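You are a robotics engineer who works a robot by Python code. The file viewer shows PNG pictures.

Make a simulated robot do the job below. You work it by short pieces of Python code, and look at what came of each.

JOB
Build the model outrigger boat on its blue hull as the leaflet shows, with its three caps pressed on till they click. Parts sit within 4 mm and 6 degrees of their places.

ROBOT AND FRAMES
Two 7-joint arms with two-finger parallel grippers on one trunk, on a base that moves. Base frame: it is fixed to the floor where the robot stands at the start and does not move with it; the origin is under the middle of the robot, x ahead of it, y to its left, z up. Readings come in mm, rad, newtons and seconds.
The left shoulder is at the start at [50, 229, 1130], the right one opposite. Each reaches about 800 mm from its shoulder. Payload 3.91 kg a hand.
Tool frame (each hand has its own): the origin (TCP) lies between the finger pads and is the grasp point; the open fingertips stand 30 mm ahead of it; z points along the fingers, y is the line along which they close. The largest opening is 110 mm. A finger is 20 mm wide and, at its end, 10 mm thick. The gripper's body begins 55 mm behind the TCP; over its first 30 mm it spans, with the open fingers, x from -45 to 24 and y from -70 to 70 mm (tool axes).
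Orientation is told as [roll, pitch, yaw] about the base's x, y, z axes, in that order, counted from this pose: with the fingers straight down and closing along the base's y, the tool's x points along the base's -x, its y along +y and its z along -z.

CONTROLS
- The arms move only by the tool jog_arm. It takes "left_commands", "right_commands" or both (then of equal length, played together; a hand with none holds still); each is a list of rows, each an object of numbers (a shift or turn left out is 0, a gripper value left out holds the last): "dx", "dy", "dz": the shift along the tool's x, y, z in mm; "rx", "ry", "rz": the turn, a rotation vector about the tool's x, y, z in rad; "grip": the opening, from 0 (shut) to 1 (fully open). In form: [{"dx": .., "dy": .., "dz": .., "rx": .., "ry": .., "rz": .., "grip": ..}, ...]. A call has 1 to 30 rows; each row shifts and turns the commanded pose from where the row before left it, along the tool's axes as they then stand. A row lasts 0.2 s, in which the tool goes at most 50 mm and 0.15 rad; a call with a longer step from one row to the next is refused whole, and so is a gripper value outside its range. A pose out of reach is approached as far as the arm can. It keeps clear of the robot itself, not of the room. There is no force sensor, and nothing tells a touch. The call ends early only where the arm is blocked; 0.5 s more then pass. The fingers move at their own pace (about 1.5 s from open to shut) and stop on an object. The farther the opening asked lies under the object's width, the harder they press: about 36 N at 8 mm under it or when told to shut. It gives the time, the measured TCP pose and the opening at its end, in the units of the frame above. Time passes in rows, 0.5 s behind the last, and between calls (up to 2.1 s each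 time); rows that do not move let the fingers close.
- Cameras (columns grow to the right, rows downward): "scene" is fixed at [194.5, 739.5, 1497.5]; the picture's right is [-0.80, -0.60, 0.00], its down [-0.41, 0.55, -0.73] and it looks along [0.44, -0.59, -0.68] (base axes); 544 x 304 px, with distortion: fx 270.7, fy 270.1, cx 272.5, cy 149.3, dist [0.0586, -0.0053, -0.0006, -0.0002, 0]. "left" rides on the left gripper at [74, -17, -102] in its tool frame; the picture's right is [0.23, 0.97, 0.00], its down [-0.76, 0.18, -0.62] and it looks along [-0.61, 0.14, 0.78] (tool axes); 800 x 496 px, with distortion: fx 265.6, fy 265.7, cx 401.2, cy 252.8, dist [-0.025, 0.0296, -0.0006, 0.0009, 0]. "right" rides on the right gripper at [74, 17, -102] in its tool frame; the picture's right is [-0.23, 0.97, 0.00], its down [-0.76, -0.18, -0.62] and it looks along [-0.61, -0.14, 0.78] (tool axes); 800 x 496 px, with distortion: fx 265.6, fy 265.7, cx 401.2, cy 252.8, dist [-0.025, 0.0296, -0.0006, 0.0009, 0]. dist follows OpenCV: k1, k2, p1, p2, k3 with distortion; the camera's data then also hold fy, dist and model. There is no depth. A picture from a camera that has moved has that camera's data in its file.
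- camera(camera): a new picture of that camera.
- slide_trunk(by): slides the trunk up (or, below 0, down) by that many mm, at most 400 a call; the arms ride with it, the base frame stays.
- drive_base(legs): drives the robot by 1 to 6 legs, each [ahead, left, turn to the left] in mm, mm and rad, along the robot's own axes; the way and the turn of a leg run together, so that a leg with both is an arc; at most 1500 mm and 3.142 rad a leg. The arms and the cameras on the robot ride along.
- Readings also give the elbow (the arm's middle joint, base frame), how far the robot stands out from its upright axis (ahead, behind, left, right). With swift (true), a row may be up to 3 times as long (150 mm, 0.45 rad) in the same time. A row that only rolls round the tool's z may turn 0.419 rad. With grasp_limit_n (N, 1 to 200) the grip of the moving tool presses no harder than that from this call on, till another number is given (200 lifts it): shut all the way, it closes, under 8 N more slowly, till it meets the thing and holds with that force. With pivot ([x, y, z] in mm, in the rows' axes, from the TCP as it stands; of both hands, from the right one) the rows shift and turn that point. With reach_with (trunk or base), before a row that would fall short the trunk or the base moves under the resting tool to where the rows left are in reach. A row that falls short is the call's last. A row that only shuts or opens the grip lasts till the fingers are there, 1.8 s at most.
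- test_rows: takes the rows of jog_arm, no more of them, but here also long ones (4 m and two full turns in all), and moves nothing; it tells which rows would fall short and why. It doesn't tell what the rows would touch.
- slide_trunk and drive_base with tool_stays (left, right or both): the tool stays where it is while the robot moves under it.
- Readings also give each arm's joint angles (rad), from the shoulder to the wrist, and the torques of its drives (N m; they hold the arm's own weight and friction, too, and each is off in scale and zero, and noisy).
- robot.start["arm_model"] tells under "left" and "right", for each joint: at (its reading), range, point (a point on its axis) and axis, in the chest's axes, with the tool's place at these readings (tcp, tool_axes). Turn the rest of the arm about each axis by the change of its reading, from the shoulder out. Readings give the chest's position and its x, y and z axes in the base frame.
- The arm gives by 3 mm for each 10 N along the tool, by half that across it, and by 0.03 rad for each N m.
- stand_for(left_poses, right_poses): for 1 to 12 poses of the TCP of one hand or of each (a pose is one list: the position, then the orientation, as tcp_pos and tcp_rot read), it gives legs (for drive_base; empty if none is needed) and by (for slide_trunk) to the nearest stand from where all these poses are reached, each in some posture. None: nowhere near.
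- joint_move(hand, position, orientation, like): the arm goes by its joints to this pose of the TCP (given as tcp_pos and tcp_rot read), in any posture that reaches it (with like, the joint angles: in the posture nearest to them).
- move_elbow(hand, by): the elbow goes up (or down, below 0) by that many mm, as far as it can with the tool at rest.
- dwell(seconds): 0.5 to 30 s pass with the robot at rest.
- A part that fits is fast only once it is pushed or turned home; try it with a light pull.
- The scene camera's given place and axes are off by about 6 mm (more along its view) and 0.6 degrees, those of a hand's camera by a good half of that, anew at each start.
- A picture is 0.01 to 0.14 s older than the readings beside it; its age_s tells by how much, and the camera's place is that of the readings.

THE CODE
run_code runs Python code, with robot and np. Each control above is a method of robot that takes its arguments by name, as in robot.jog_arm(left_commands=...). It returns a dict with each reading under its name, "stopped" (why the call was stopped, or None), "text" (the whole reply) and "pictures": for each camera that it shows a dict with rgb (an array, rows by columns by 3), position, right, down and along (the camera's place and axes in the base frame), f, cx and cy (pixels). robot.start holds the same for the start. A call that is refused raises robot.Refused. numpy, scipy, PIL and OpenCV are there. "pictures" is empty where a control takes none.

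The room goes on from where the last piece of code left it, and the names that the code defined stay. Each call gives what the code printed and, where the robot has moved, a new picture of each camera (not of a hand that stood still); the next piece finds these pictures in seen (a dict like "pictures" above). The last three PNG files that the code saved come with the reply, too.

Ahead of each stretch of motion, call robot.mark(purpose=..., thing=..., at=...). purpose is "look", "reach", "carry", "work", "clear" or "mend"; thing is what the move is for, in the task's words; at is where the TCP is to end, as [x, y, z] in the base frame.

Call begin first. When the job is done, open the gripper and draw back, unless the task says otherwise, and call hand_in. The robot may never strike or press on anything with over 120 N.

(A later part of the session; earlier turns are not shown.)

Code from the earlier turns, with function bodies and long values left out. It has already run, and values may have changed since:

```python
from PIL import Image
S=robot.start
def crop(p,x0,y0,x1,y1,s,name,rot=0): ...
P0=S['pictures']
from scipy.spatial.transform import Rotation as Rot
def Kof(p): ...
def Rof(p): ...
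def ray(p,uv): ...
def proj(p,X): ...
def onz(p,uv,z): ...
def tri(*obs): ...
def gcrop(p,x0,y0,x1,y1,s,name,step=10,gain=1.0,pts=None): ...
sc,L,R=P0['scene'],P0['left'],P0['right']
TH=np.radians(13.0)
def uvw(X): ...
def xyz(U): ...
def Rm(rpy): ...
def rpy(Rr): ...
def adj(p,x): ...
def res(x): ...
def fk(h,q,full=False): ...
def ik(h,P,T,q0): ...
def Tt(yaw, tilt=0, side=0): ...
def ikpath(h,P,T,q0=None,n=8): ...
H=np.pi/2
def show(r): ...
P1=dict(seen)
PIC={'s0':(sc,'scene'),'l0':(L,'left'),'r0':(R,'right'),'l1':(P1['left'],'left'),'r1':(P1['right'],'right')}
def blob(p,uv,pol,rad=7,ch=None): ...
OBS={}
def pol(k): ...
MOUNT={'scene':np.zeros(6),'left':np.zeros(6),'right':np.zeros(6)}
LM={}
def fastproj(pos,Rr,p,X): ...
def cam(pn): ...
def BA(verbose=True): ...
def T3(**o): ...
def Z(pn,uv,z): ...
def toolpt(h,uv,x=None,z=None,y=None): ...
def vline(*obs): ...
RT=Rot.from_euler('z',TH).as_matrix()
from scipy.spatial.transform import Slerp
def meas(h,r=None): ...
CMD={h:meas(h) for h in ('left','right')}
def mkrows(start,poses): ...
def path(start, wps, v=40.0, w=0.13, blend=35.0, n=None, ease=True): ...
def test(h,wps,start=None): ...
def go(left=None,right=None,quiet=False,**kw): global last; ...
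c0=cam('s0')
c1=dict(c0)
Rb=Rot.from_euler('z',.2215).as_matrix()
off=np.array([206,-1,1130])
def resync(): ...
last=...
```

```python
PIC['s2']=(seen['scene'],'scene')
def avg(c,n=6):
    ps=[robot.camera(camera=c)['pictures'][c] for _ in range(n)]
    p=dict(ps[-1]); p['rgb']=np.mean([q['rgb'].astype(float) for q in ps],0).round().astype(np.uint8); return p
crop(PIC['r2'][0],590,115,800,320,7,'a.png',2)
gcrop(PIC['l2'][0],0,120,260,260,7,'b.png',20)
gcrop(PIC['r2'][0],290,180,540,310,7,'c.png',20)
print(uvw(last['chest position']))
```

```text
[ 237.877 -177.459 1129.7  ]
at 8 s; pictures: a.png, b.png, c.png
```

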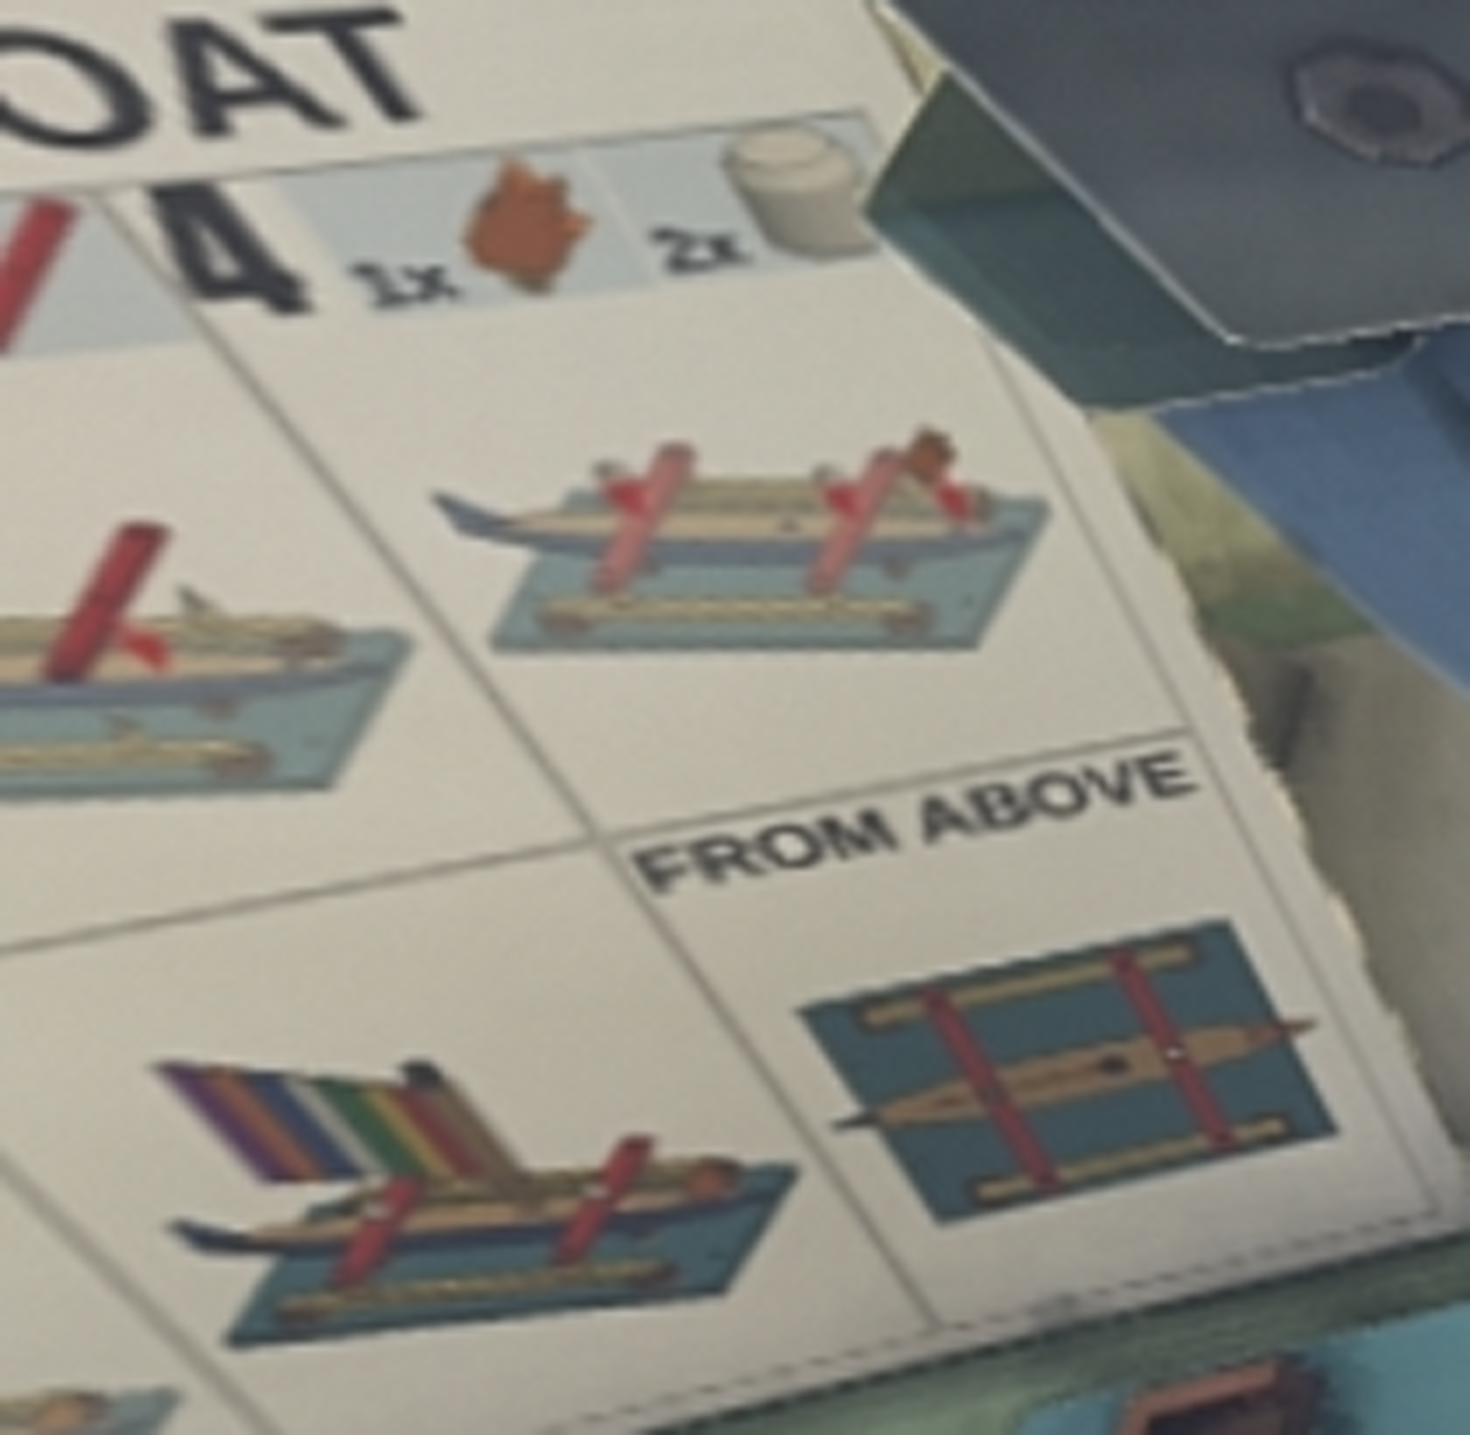

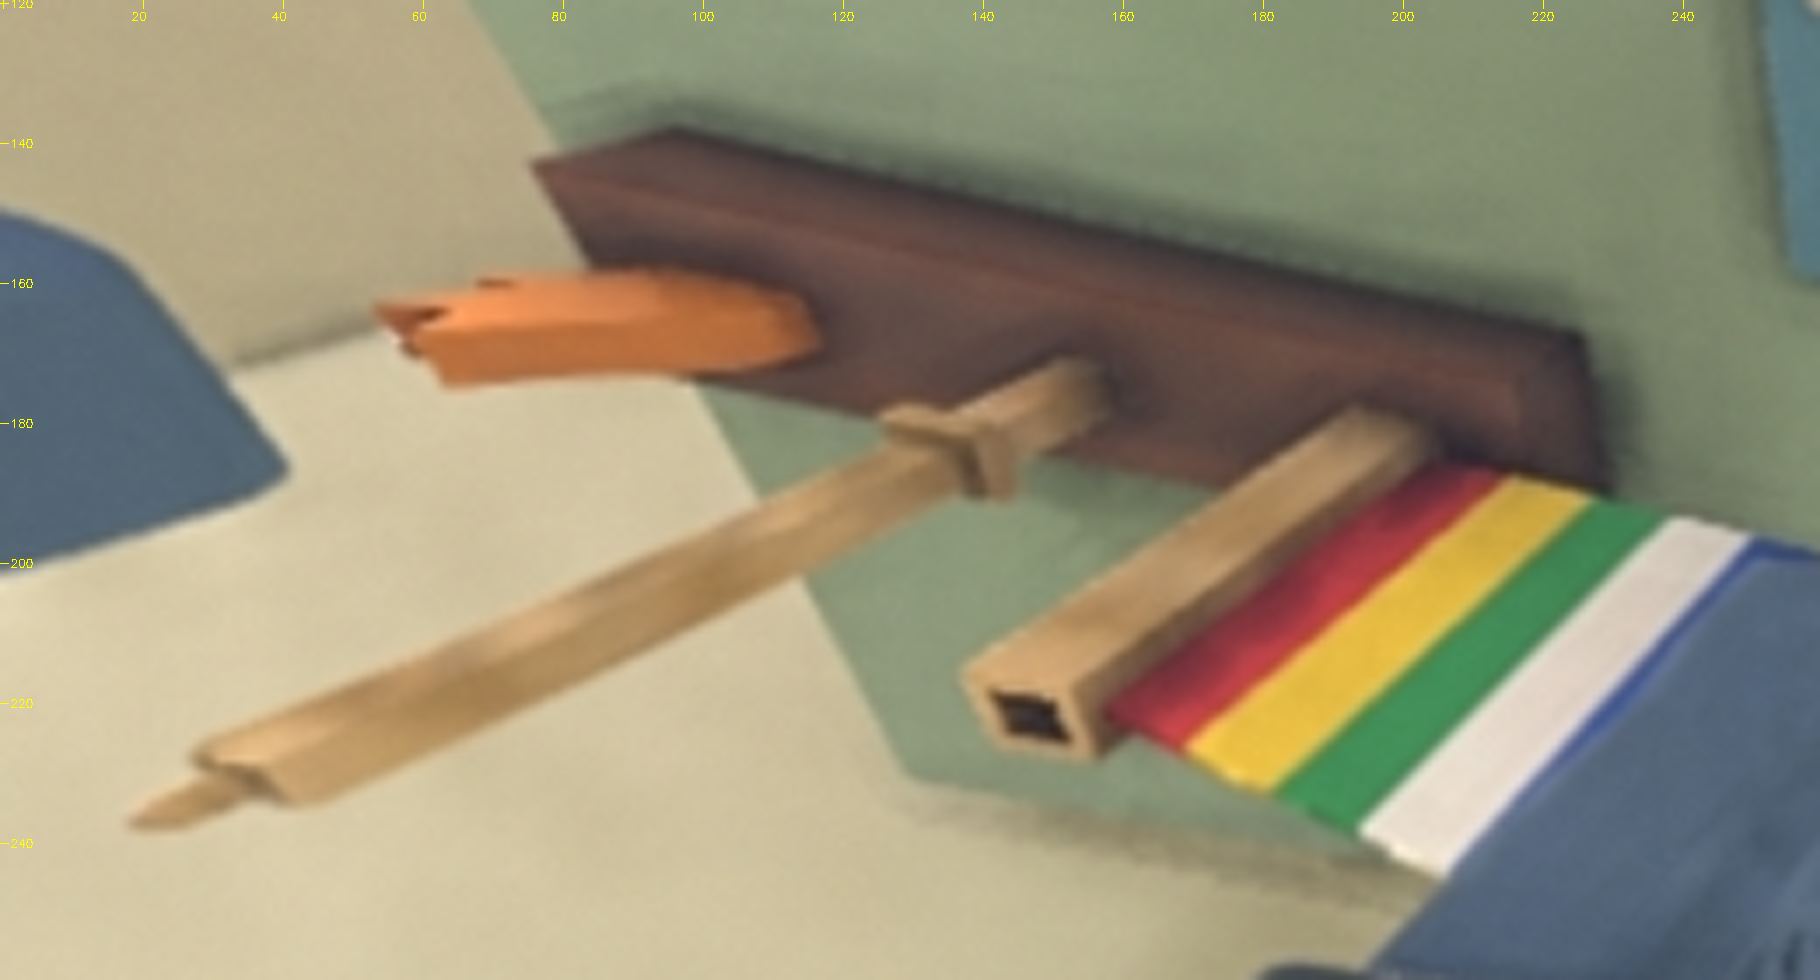

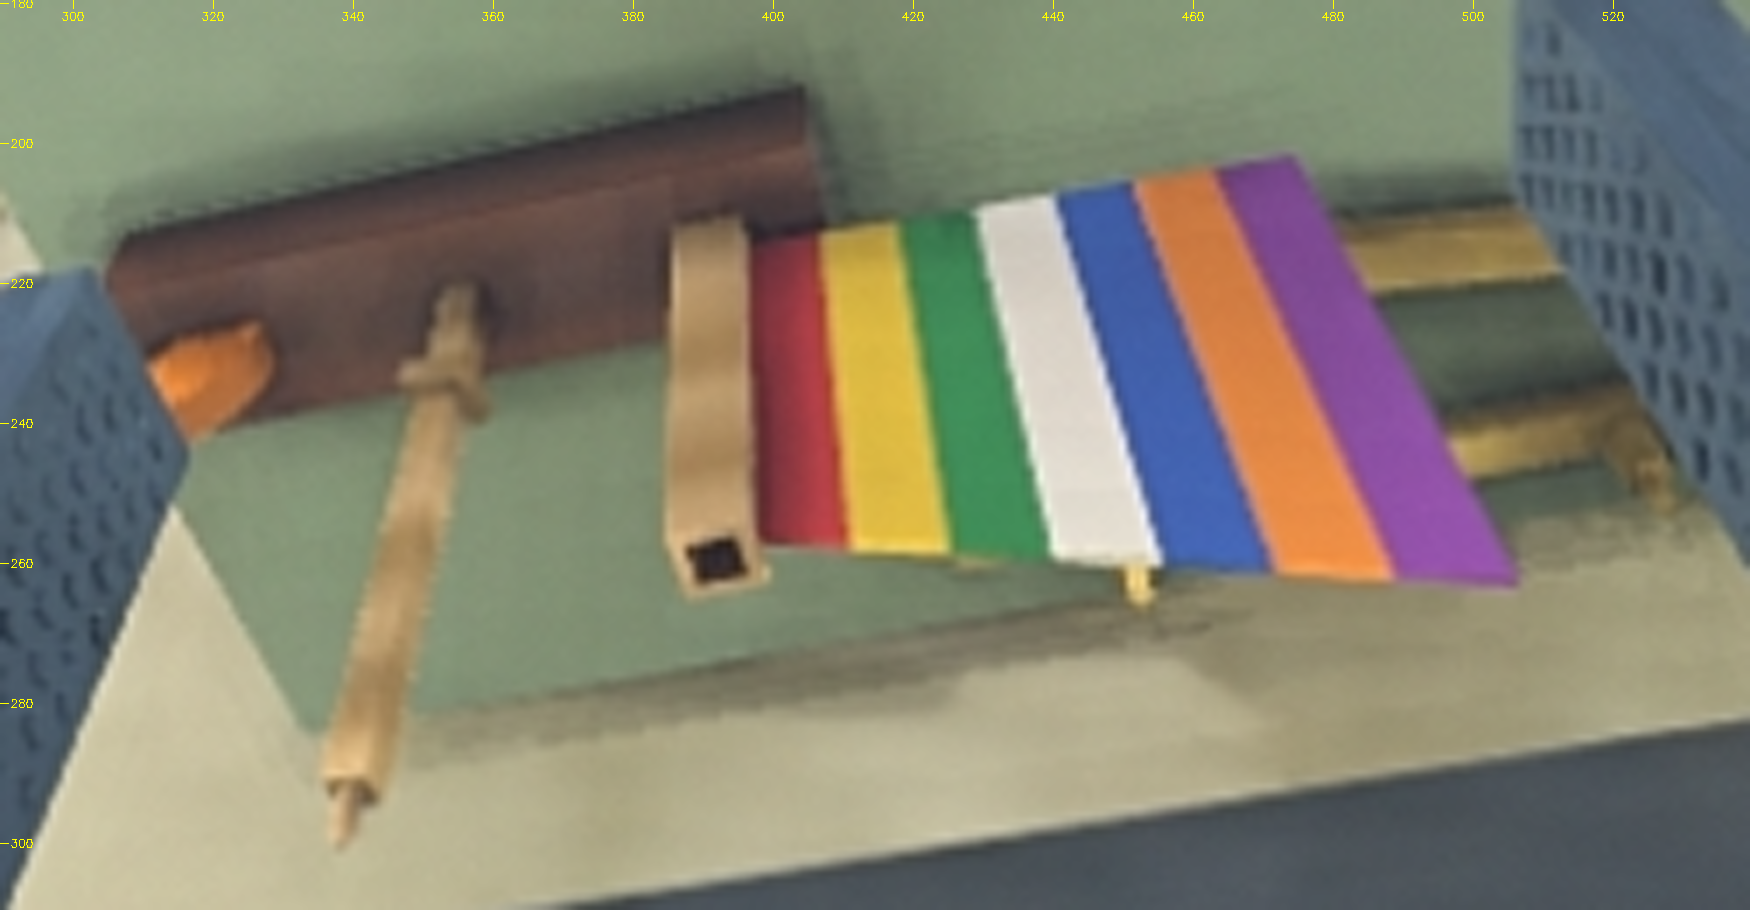

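```python
STATIC=set(OBS)
def track(pn,keys=None,tol=3.0,size=None,prt=True):
    c=cam(pn); got={}
    for k in (keys or STATIC):
        if k not in LM: continue
        Xc=(LM[k]-c['position'])@Rof(c)
        if Xc[2]<30 or abs(Xc[0]/Xc[2])>1.6 or abs(Xc[1]/Xc[2])>1: continue
        uv=proj(c,LM[k])[0]; hh,ww=c['rgb'].shape[:2]
        if not(4<uv[0]<ww-5 and 4<uv[1]<hh-5): continue
        rad=int(np.clip(c['f']*9/Xc[2]*np.linalg.norm(Xc)/Xc[2]+2,4,40))
        b=blob(c,uv,pol(k)[0],rad,pol(k)[1])
        if b is None or np.linalg.norm(b-uv)>tol: continue
        g=c['rgb'][...,0].astype(float); x,y=int(round(b[0])),int(round(b[1]))
        con=(g[y,x]-np.median(g[max(y-rad,0):y+rad+1,max(x-rad,0):x+rad+1]))*pol(k)[0]
        if con<35: continue
        OBS[k][pn]=b; got[k]=(b-uv).round(1).tolist()
    if prt: print(pn,got)
for pn in ('l2','r2'): track(pn)
BA(False)
print('mast top',T3(l2=(18,237),r2=(338,300.5),s0=(289,60.5)),'sleeve top',T3(l2=(146.5,222),r2=(392,259.5)),'orn',T3(l2=(53,162.5),r1=(229,272)))
robot.mark(purpose='reach',thing='far float',at=list(xyz([740,-90,985])))
last=robot.slide_trunk(by=-75); resync(); show(last)
pl=path(CMD['left'],[((740,-90,985),Tt(-H*.7,.1),.6)])
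pr=path(CMD['right'],[((620,-470,1010),Tt(0,.45),.6)],n=len(pl))
go(left=pl,right=pr)
```

```text
l2 {'b2_m': [-0.6, 0.2], 'screw_nl': [-0.3, 0.3], 'b1_m': [-0.5, 0.4], 'b2_l': [-0.6, 0.3], 'screw_fl': [-0.4, 0.2], 'b2_r': [-0.5, 0.3], 'rack_l': [-0.7, 0.3], 'rack_r': [-0.4, 0.4], 'sternhole': [-0.3, 0.2], 'screw_fr': [-0.2, 0.1], 'screw_nr': [-0.2, -0.0], 'masthole': [-0.2, 0.3], 'b1_r': [-0.5, 0.3], 'b1_l': [-0.5, 0.4]}
r2 {'screw_fl': [1.1, -0.0], 'b2_r': [0.7, 0.1], 'sternhole': [0.9, -0.0], 'screw_fr': [0.8, 0.1], 'screw_nr': [1.2, -0.4], 'masthole': [1.0, -0.1]}
mast top (array([ 750.9, -405.3,  961.5]), [1.4, 1.2, 1.4]) sleeve top (array([ 747.7, -329.6,  901.9]), [0.0, 0.0]) orn (array([ 742.5, -502.8,  810.9]), [0.5, 0.5])
left uvz [ 548.8  -12.  1040.7] rot [-0.001  0.001  0.229] w 110.0 q [ 2.063  0.859 -1.457  2.171  2.121 -1.772  1.389]
right uvz [ 575.4 -276.5 1029.8] rot [0.002 0.    0.228] w 109.9 q [ 1.648  0.522 -1.073  2.028 -1.25   2.011 -1.545]
t 9.8 stopped None base [267.6, -117.1, 0.226] chest [272.0, -119.8, 1054.8]
left at [741.5 -87.1 983.3] err [ 1.5  2.9 -1.7] rot err [ 2. -1. -3.] w 65.6 q [ 1.8   0.44 -1.52  1.51  1.69 -1.68 -0.02] t 12.3
right at [ 621.2 -468.8 1008.9] err [ 1.2  1.2 -1.1] rot err [-0.  2.  5.] w 66.0 q [ 1.74  1.32 -1.24  2.29 -1.58  1.66 -2.19] t 12.3
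at 12 s; pictures: scene, right, left
```

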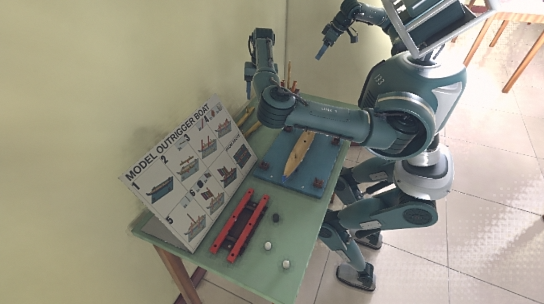

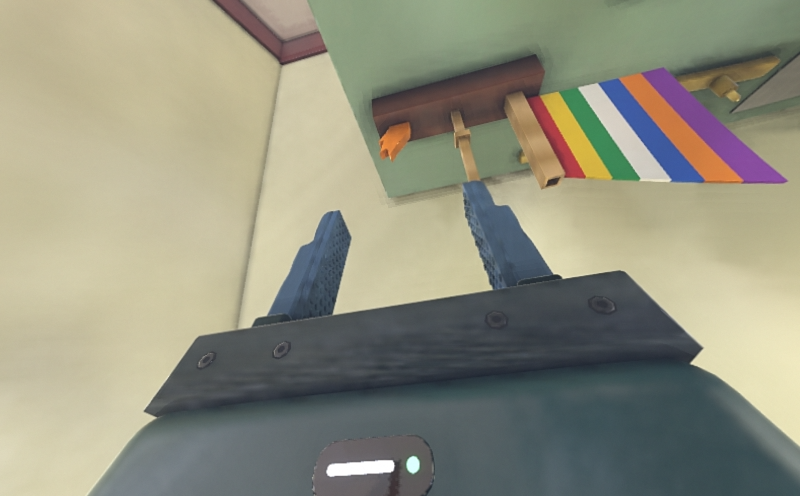

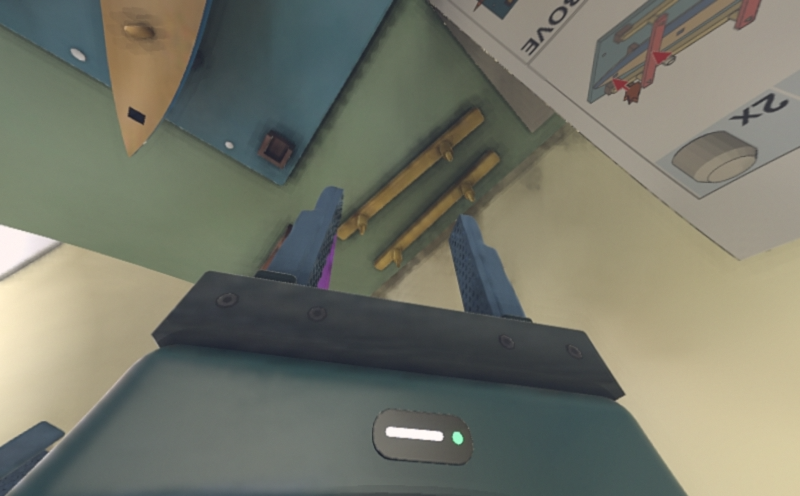

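```python
PIC['l3']=(seen['left'],'left');PIC['r3']=(seen['right'],'right');PIC['s3']=(seen['scene'],'scene')
READ={'l3':last,'r3':last}
track('l3')
BA(False)
gcrop(PIC['l3'][0],325,95,515,285,7,'a.png',10,gain=1.5)
gcrop(PIC['l2'][0],270,205,390,280,12,'b.png',10,gain=1.3)
crop(PIC['l3'][0],570,0,770,200,6,'c.png',2)
```

```text
l3 {}
at 12 s; pictures: a.png, b.png, c.png
```

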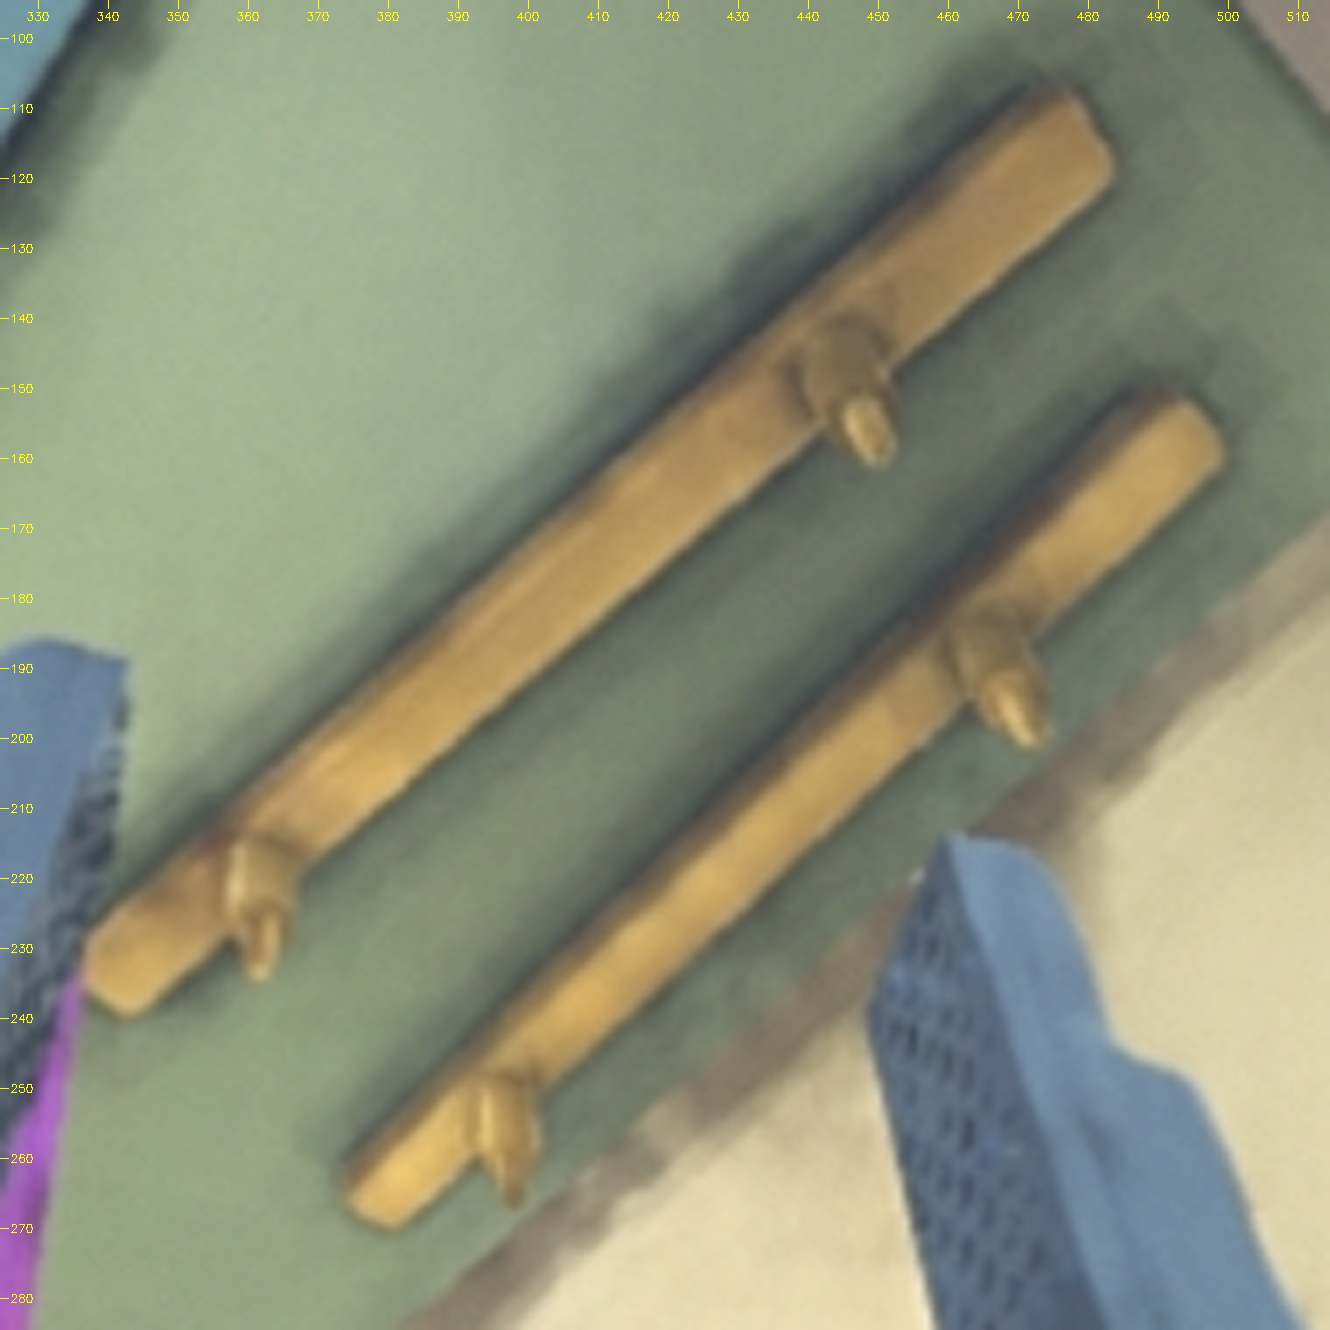

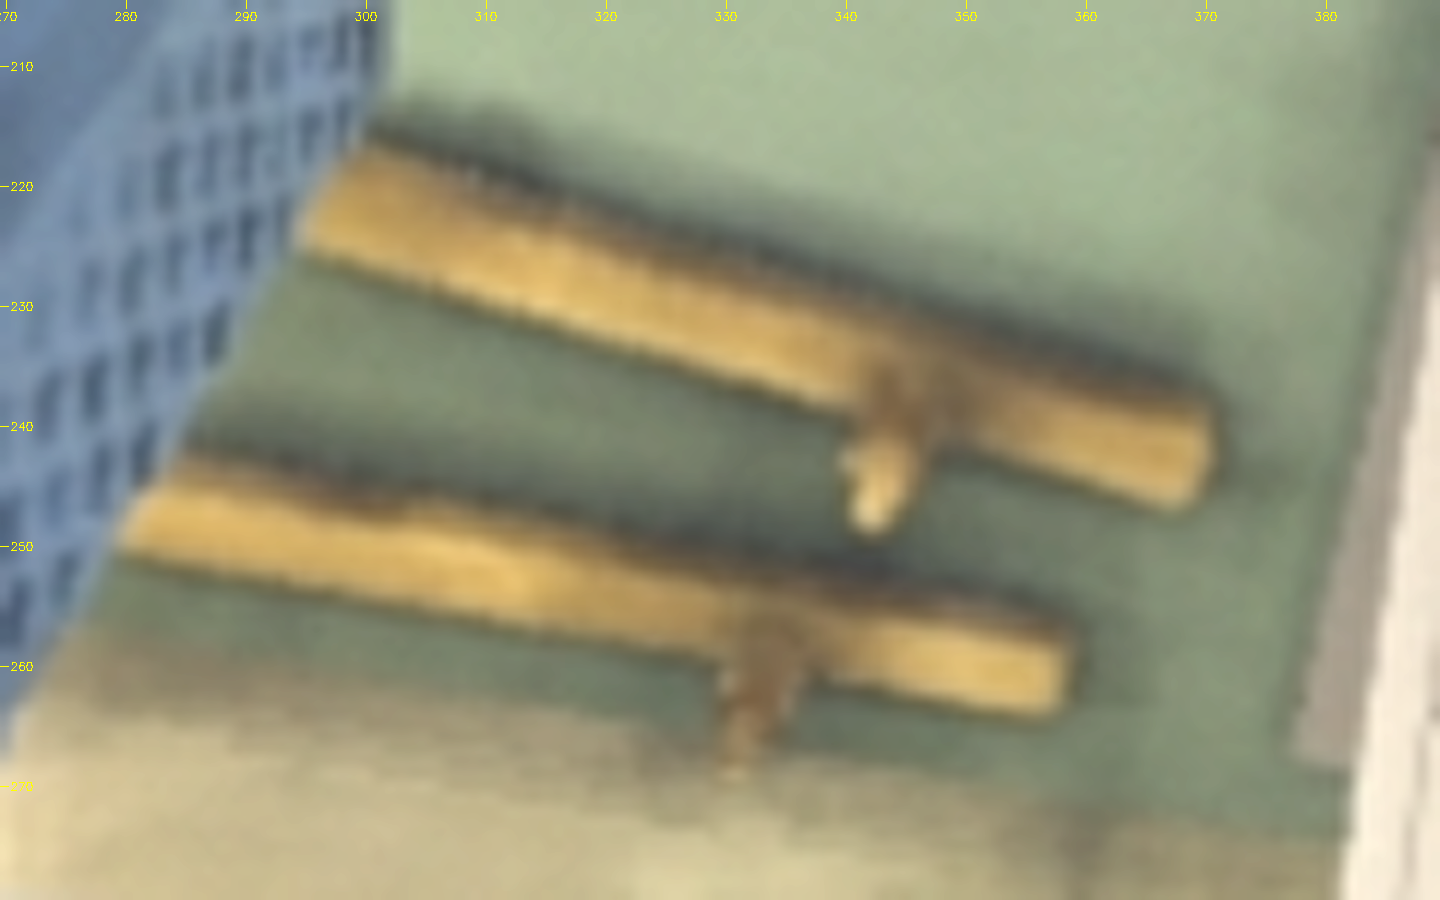

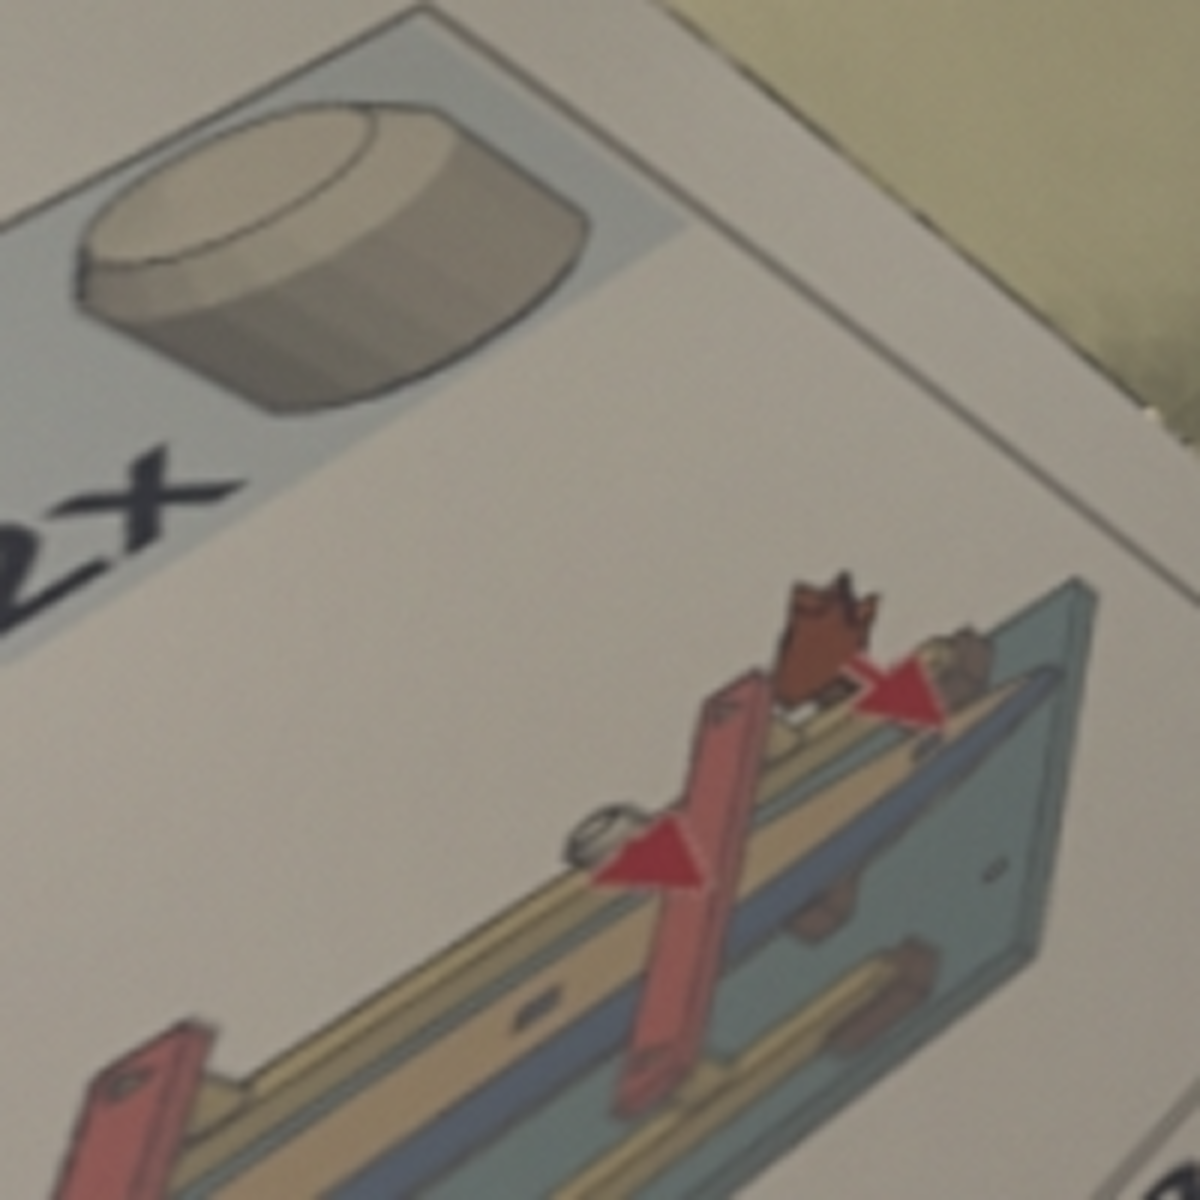

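```python
c=cam('l3'); ks=['screw_nr','screw_fr','sternhole']
print(proj(c,[LM[k] for k in ks]), c['age_s'])
for k,uv in zip(ks,((79,54),(229,145),(137,116))): print(k,blob(c,uv,pol(k)[0],16,pol(k)[1]))
gcrop(c,40,0,320,200,6,'a.png',20,gain=1.4,pts=proj(c,[LM[k] for k in ks]))
print(PIC['l3'][0]['position'],last['left_tcp_pos'],last['left_tcp_rot'])
print(Rm(last['left_tcp_rot']).T@(PIC['l3'][0]['position']-last['left_tcp_pos']))
print(Rm(S['left_tcp_rot']).T@(L['position']-S['left_tcp_pos']))
print(MOUNT)
```

```text
[[ 74.942  49.354]
 [227.865 141.605]
 [134.453 111.192]] 0.043
screw_nr [77.49  54.413]
screw_fr [228.554 144.766]
sternhole [136.158 115.427]
[ 673.1  124.5 1082. ] [742.1, 81.9, 983.3] [0.091, -0.044, -0.878]
[  72.433  -16.51  -103.915]
[  73.634  -17.053 -102.1  ]
{'scene': array([ 0.768,  2.918, -0.81 , -0.003, -0.   , -0.008]), 'left': array([ 2.105, -0.147, -4.157, -0.   ,  0.001, -0.002]), 'right': array([ 0.076,  0.786,  4.056, -0.003,  0.001,  0.005])}
at 12 s; pictures: a.png
```

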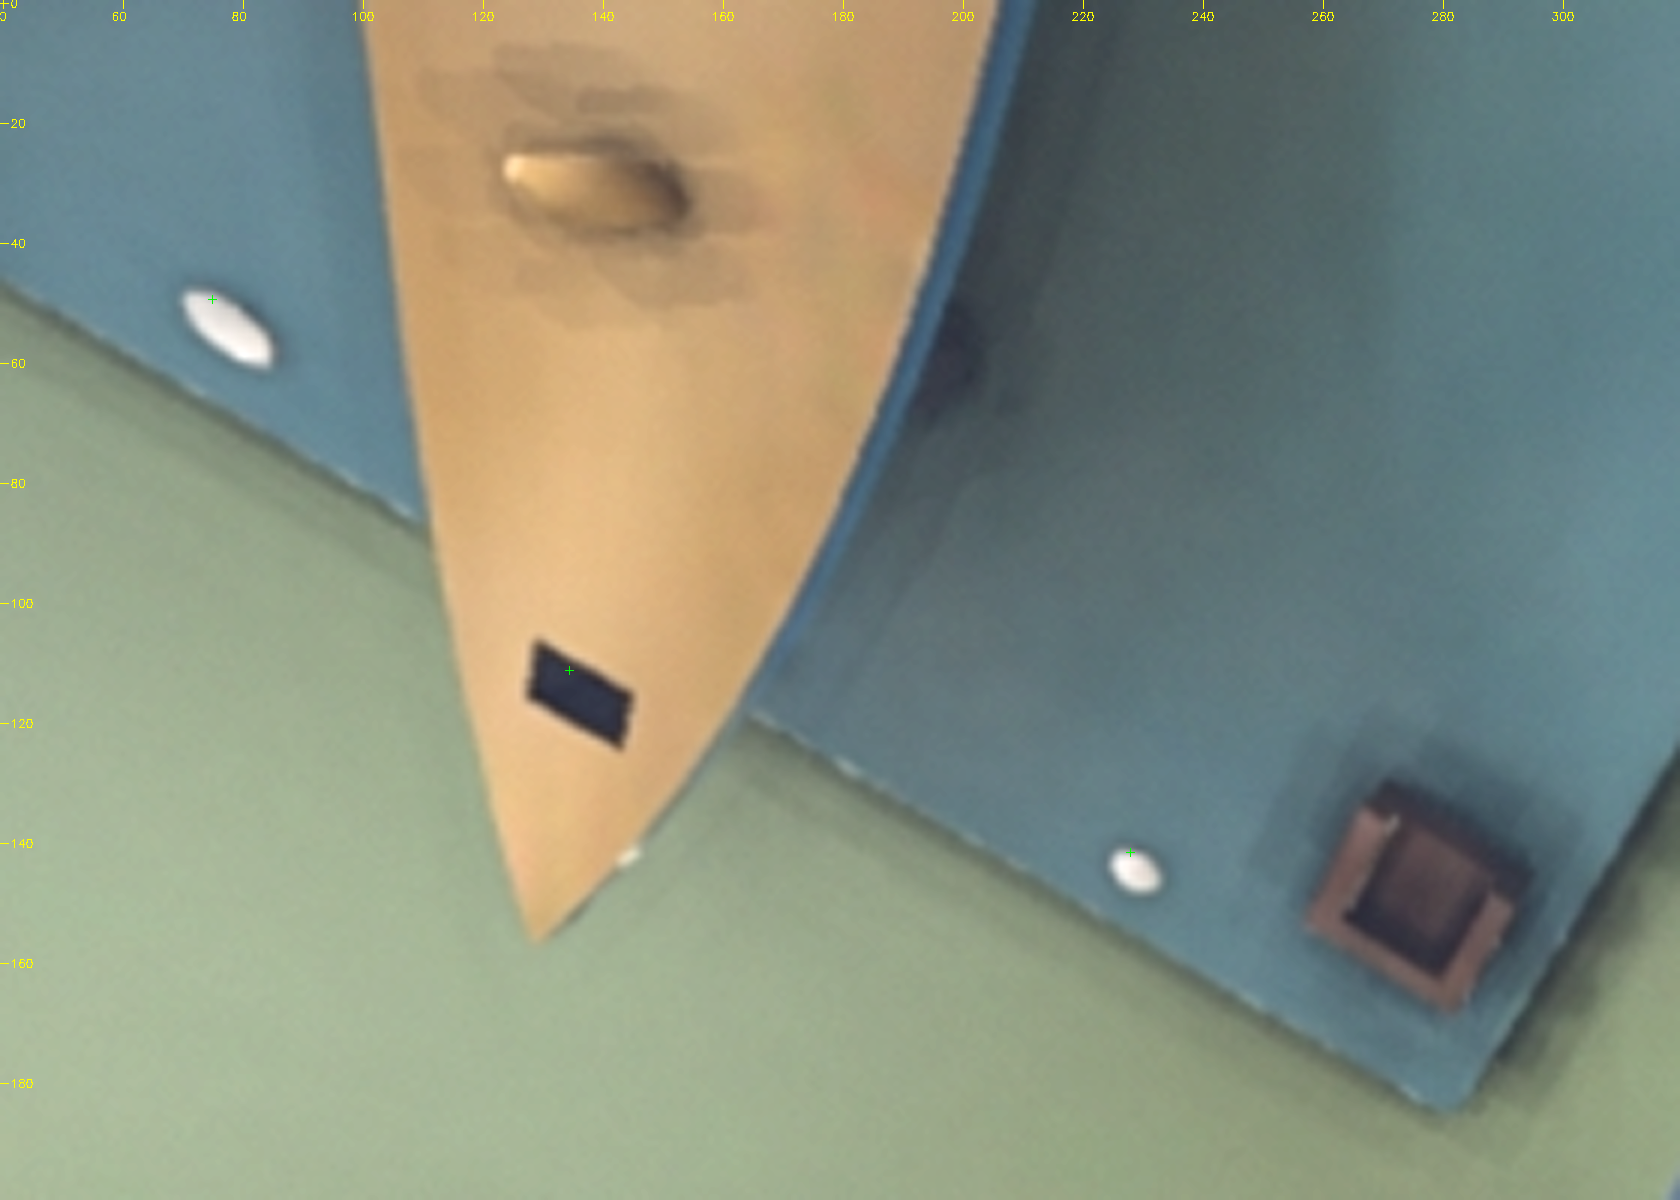

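```python
r=robot.camera(camera='left'); print(r['text'][:900]); print(r['pictures']['left']['position'],PIC['l3'][0]['position'])
for k,uv in zip(ks,((77.5,54.4),(228.5,144.8),(136.2,115.4))): OBS[k]['l3']=blob(c,uv,pol(k)[0],16,pol(k)[1])
BA()
```

```text
taken
[ 673.1  124.5 1082. ] [ 673.1  124.5 1082. ]
scene [ 1.1   2.76 -1.03] [-2.5  0.7 -8.3] sd [3.04 3.07 2.65] [3.2 3.  3.2]
left [ 0.73 -1.36 -4.97] [-0.2 -0.7 -2. ] sd [0.98 1.28 1.37] [2.2 1.7 1.9]
right [-1.96  0.59  3.57] [-2.8 -1.1  5. ] sd [0.99 1.33 1.39] [2.3 1.9 1.8]
s0 [ 0.01  0.03 -0.01] [-0.1  0.  -0.2] n 14 rms 0.10 max 0.20 b1_r
l0 [-0.17  0.15 -0.11] [-0.6 -0.7 -0.2] n 7 rms 0.10 max 0.14 masthole
r0 [0.27 0.13 0.1 ] [-0.6 -0.1  0.9] n 10 rms 0.15 max 0.22 screw_fl
l1 [ 0.1  -0.01  0.06] [ 0. -0.  0.] n 13 rms 0.12 max 0.19 b1_m
r1 [ 0.06 -0.13  0.13] [ 0.2  0.5 -0.1] n 13 rms 0.13 max 0.29 screw_fr
l2 [ 0.07  0.   -0.11] [ 0.1  0.6 -0.3] n 14 rms 0.07 max 0.14 b2_m
r2 [-0.39  0.02 -0.11] [ 0.2 -0.5 -0.4] n 6 rms 0.09 max 0.16 b2_r
l3 [ 0.02 -0.19 -0.01] [0.4 0.1 0.4] n 3 rms 0.06 max 0.09 screw_fr
screw_nl [497.9  80.5 752.9] [0.9 0.9 1.9]
screw_nr [ 497.4 -230.   752.9] [0.9 0.8 1.9]
screw_fl [618.1  80.3 752.8] [1.  0.9 1.9]
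screw_fr [ 617.5 -230.3  752.7] [0.8 0.9 2. ]
masthole [557.7 -99.9 800.1] [0.8 0.8 1.8]
sternhole [ 557.5 -225.   799.9] [0.8 0.8 1.9]
b1_r [596.2 185.4 760.4] [1. 1. 2.]
b1_m [596.4 290.7 760.4] [1.1 1.1 2.1]
b1_l [596.4 395.8 760.9] [1.2 1.3 2.2]
b2_r [655.4 182.4 759.6] [1.1 1.  2. ]
b2_m [655.3 287.5 760.3] [1.1 1.2 2.1]
b2_l [655.5 392.8 760.5] [1.2 1.4 2.3]
rack_r [623.3 210.4 743. ] [1.1 1.1 2.1]
rack_l [623.6 371.  743.8] [1.2 1.3 2.3]
at 12 s; pictures: none, as the robot has not moved
```

```python
def tile(items,name,cols=None):
    ims=[]
    for it in items:
        p,x,y,r,s=it[:5]; x0,y0=max(int(x-r),0),max(int(y-r),0)
        gcrop(p,x0,y0,x0+2*r,y0+2*r,s,'/tmp/_t.png',10,gain=it[5] if len(it)>5 else 1.2,pts=it[6] if len(it)>6 else None); ims.append(np.array(Image.open('/tmp/_t.png')))
    hh=max(i.shape[0] for i in ims); ww=max(i.shape[1] for i in ims); cols=cols or len(ims); rows=-(-len(ims)//cols)
    out=np.zeros((rows*hh,cols*ww,3),np.uint8)
    for k,i in enumerate(ims): out[k//cols*hh:k//cols*hh+i.shape[0],k%cols*ww:k%cols*ww+i.shape[1]]=i
    Image.fromarray(out).save(name)
TOOLCAM={}
for h in ('left','right'):
    ps=[];Rs=[]
    p=P0[h]; T=Rm(S[h+'_tcp_rot']); TOOLCAM[h]=(T.T@(p['position']-S[h+'_tcp_pos']),T.T@Rof(p)); print(h,TOOLCAM[h][0]); print(TOOLCAM[h][1].T)
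def tcam(h):
    p=dict(P0[h]); p['position']=TOOLCAM[h][0]; p['right'],p['down'],p['along']=TOOLCAM[h][1].T; return adj(p,MOUNT[h])
def tips(h,w): return proj(tcam(h),[(x,s*w/2,30) for s in(-1,1) for x in(10,-10)])
tile([(PIC['l2'][0],295,200,35,10,1.3,tips('left',110)),(PIC['l2'][0],495,235,35,10,1.3,tips('left',110)),(PIC['l3'][0],335,205,35,10,1.5,tips('left',65.6)),(PIC['l3'][0],460,230,35,10,1.5,tips('left',65.6))],'a.png',2)
tile([(PIC['r2'][0],305,230,35,10,1.2,tips('right',110)),(PIC['r2'][0],510,190,35,10,1.2,tips('right',110)),(PIC['r3'][0],340,225,35,10,1.3,tips('right',66)),(PIC['r3'][0],470,200,35,10,1.3,tips('right',66))],'b.png',2)
```

```text
left [  73.634  -17.053 -102.1  ]
[[ 0.227  0.974  0.   ]
 [-0.762  0.178 -0.623]
 [-0.607  0.141  0.782]]
right [ 74.9    17.8   -99.982]
[[-0.228  0.974 -0.001]
 [-0.761 -0.179 -0.623]
 [-0.607 -0.141  0.782]]
at 12 s; pictures: a.png, _t.png, b.png
```

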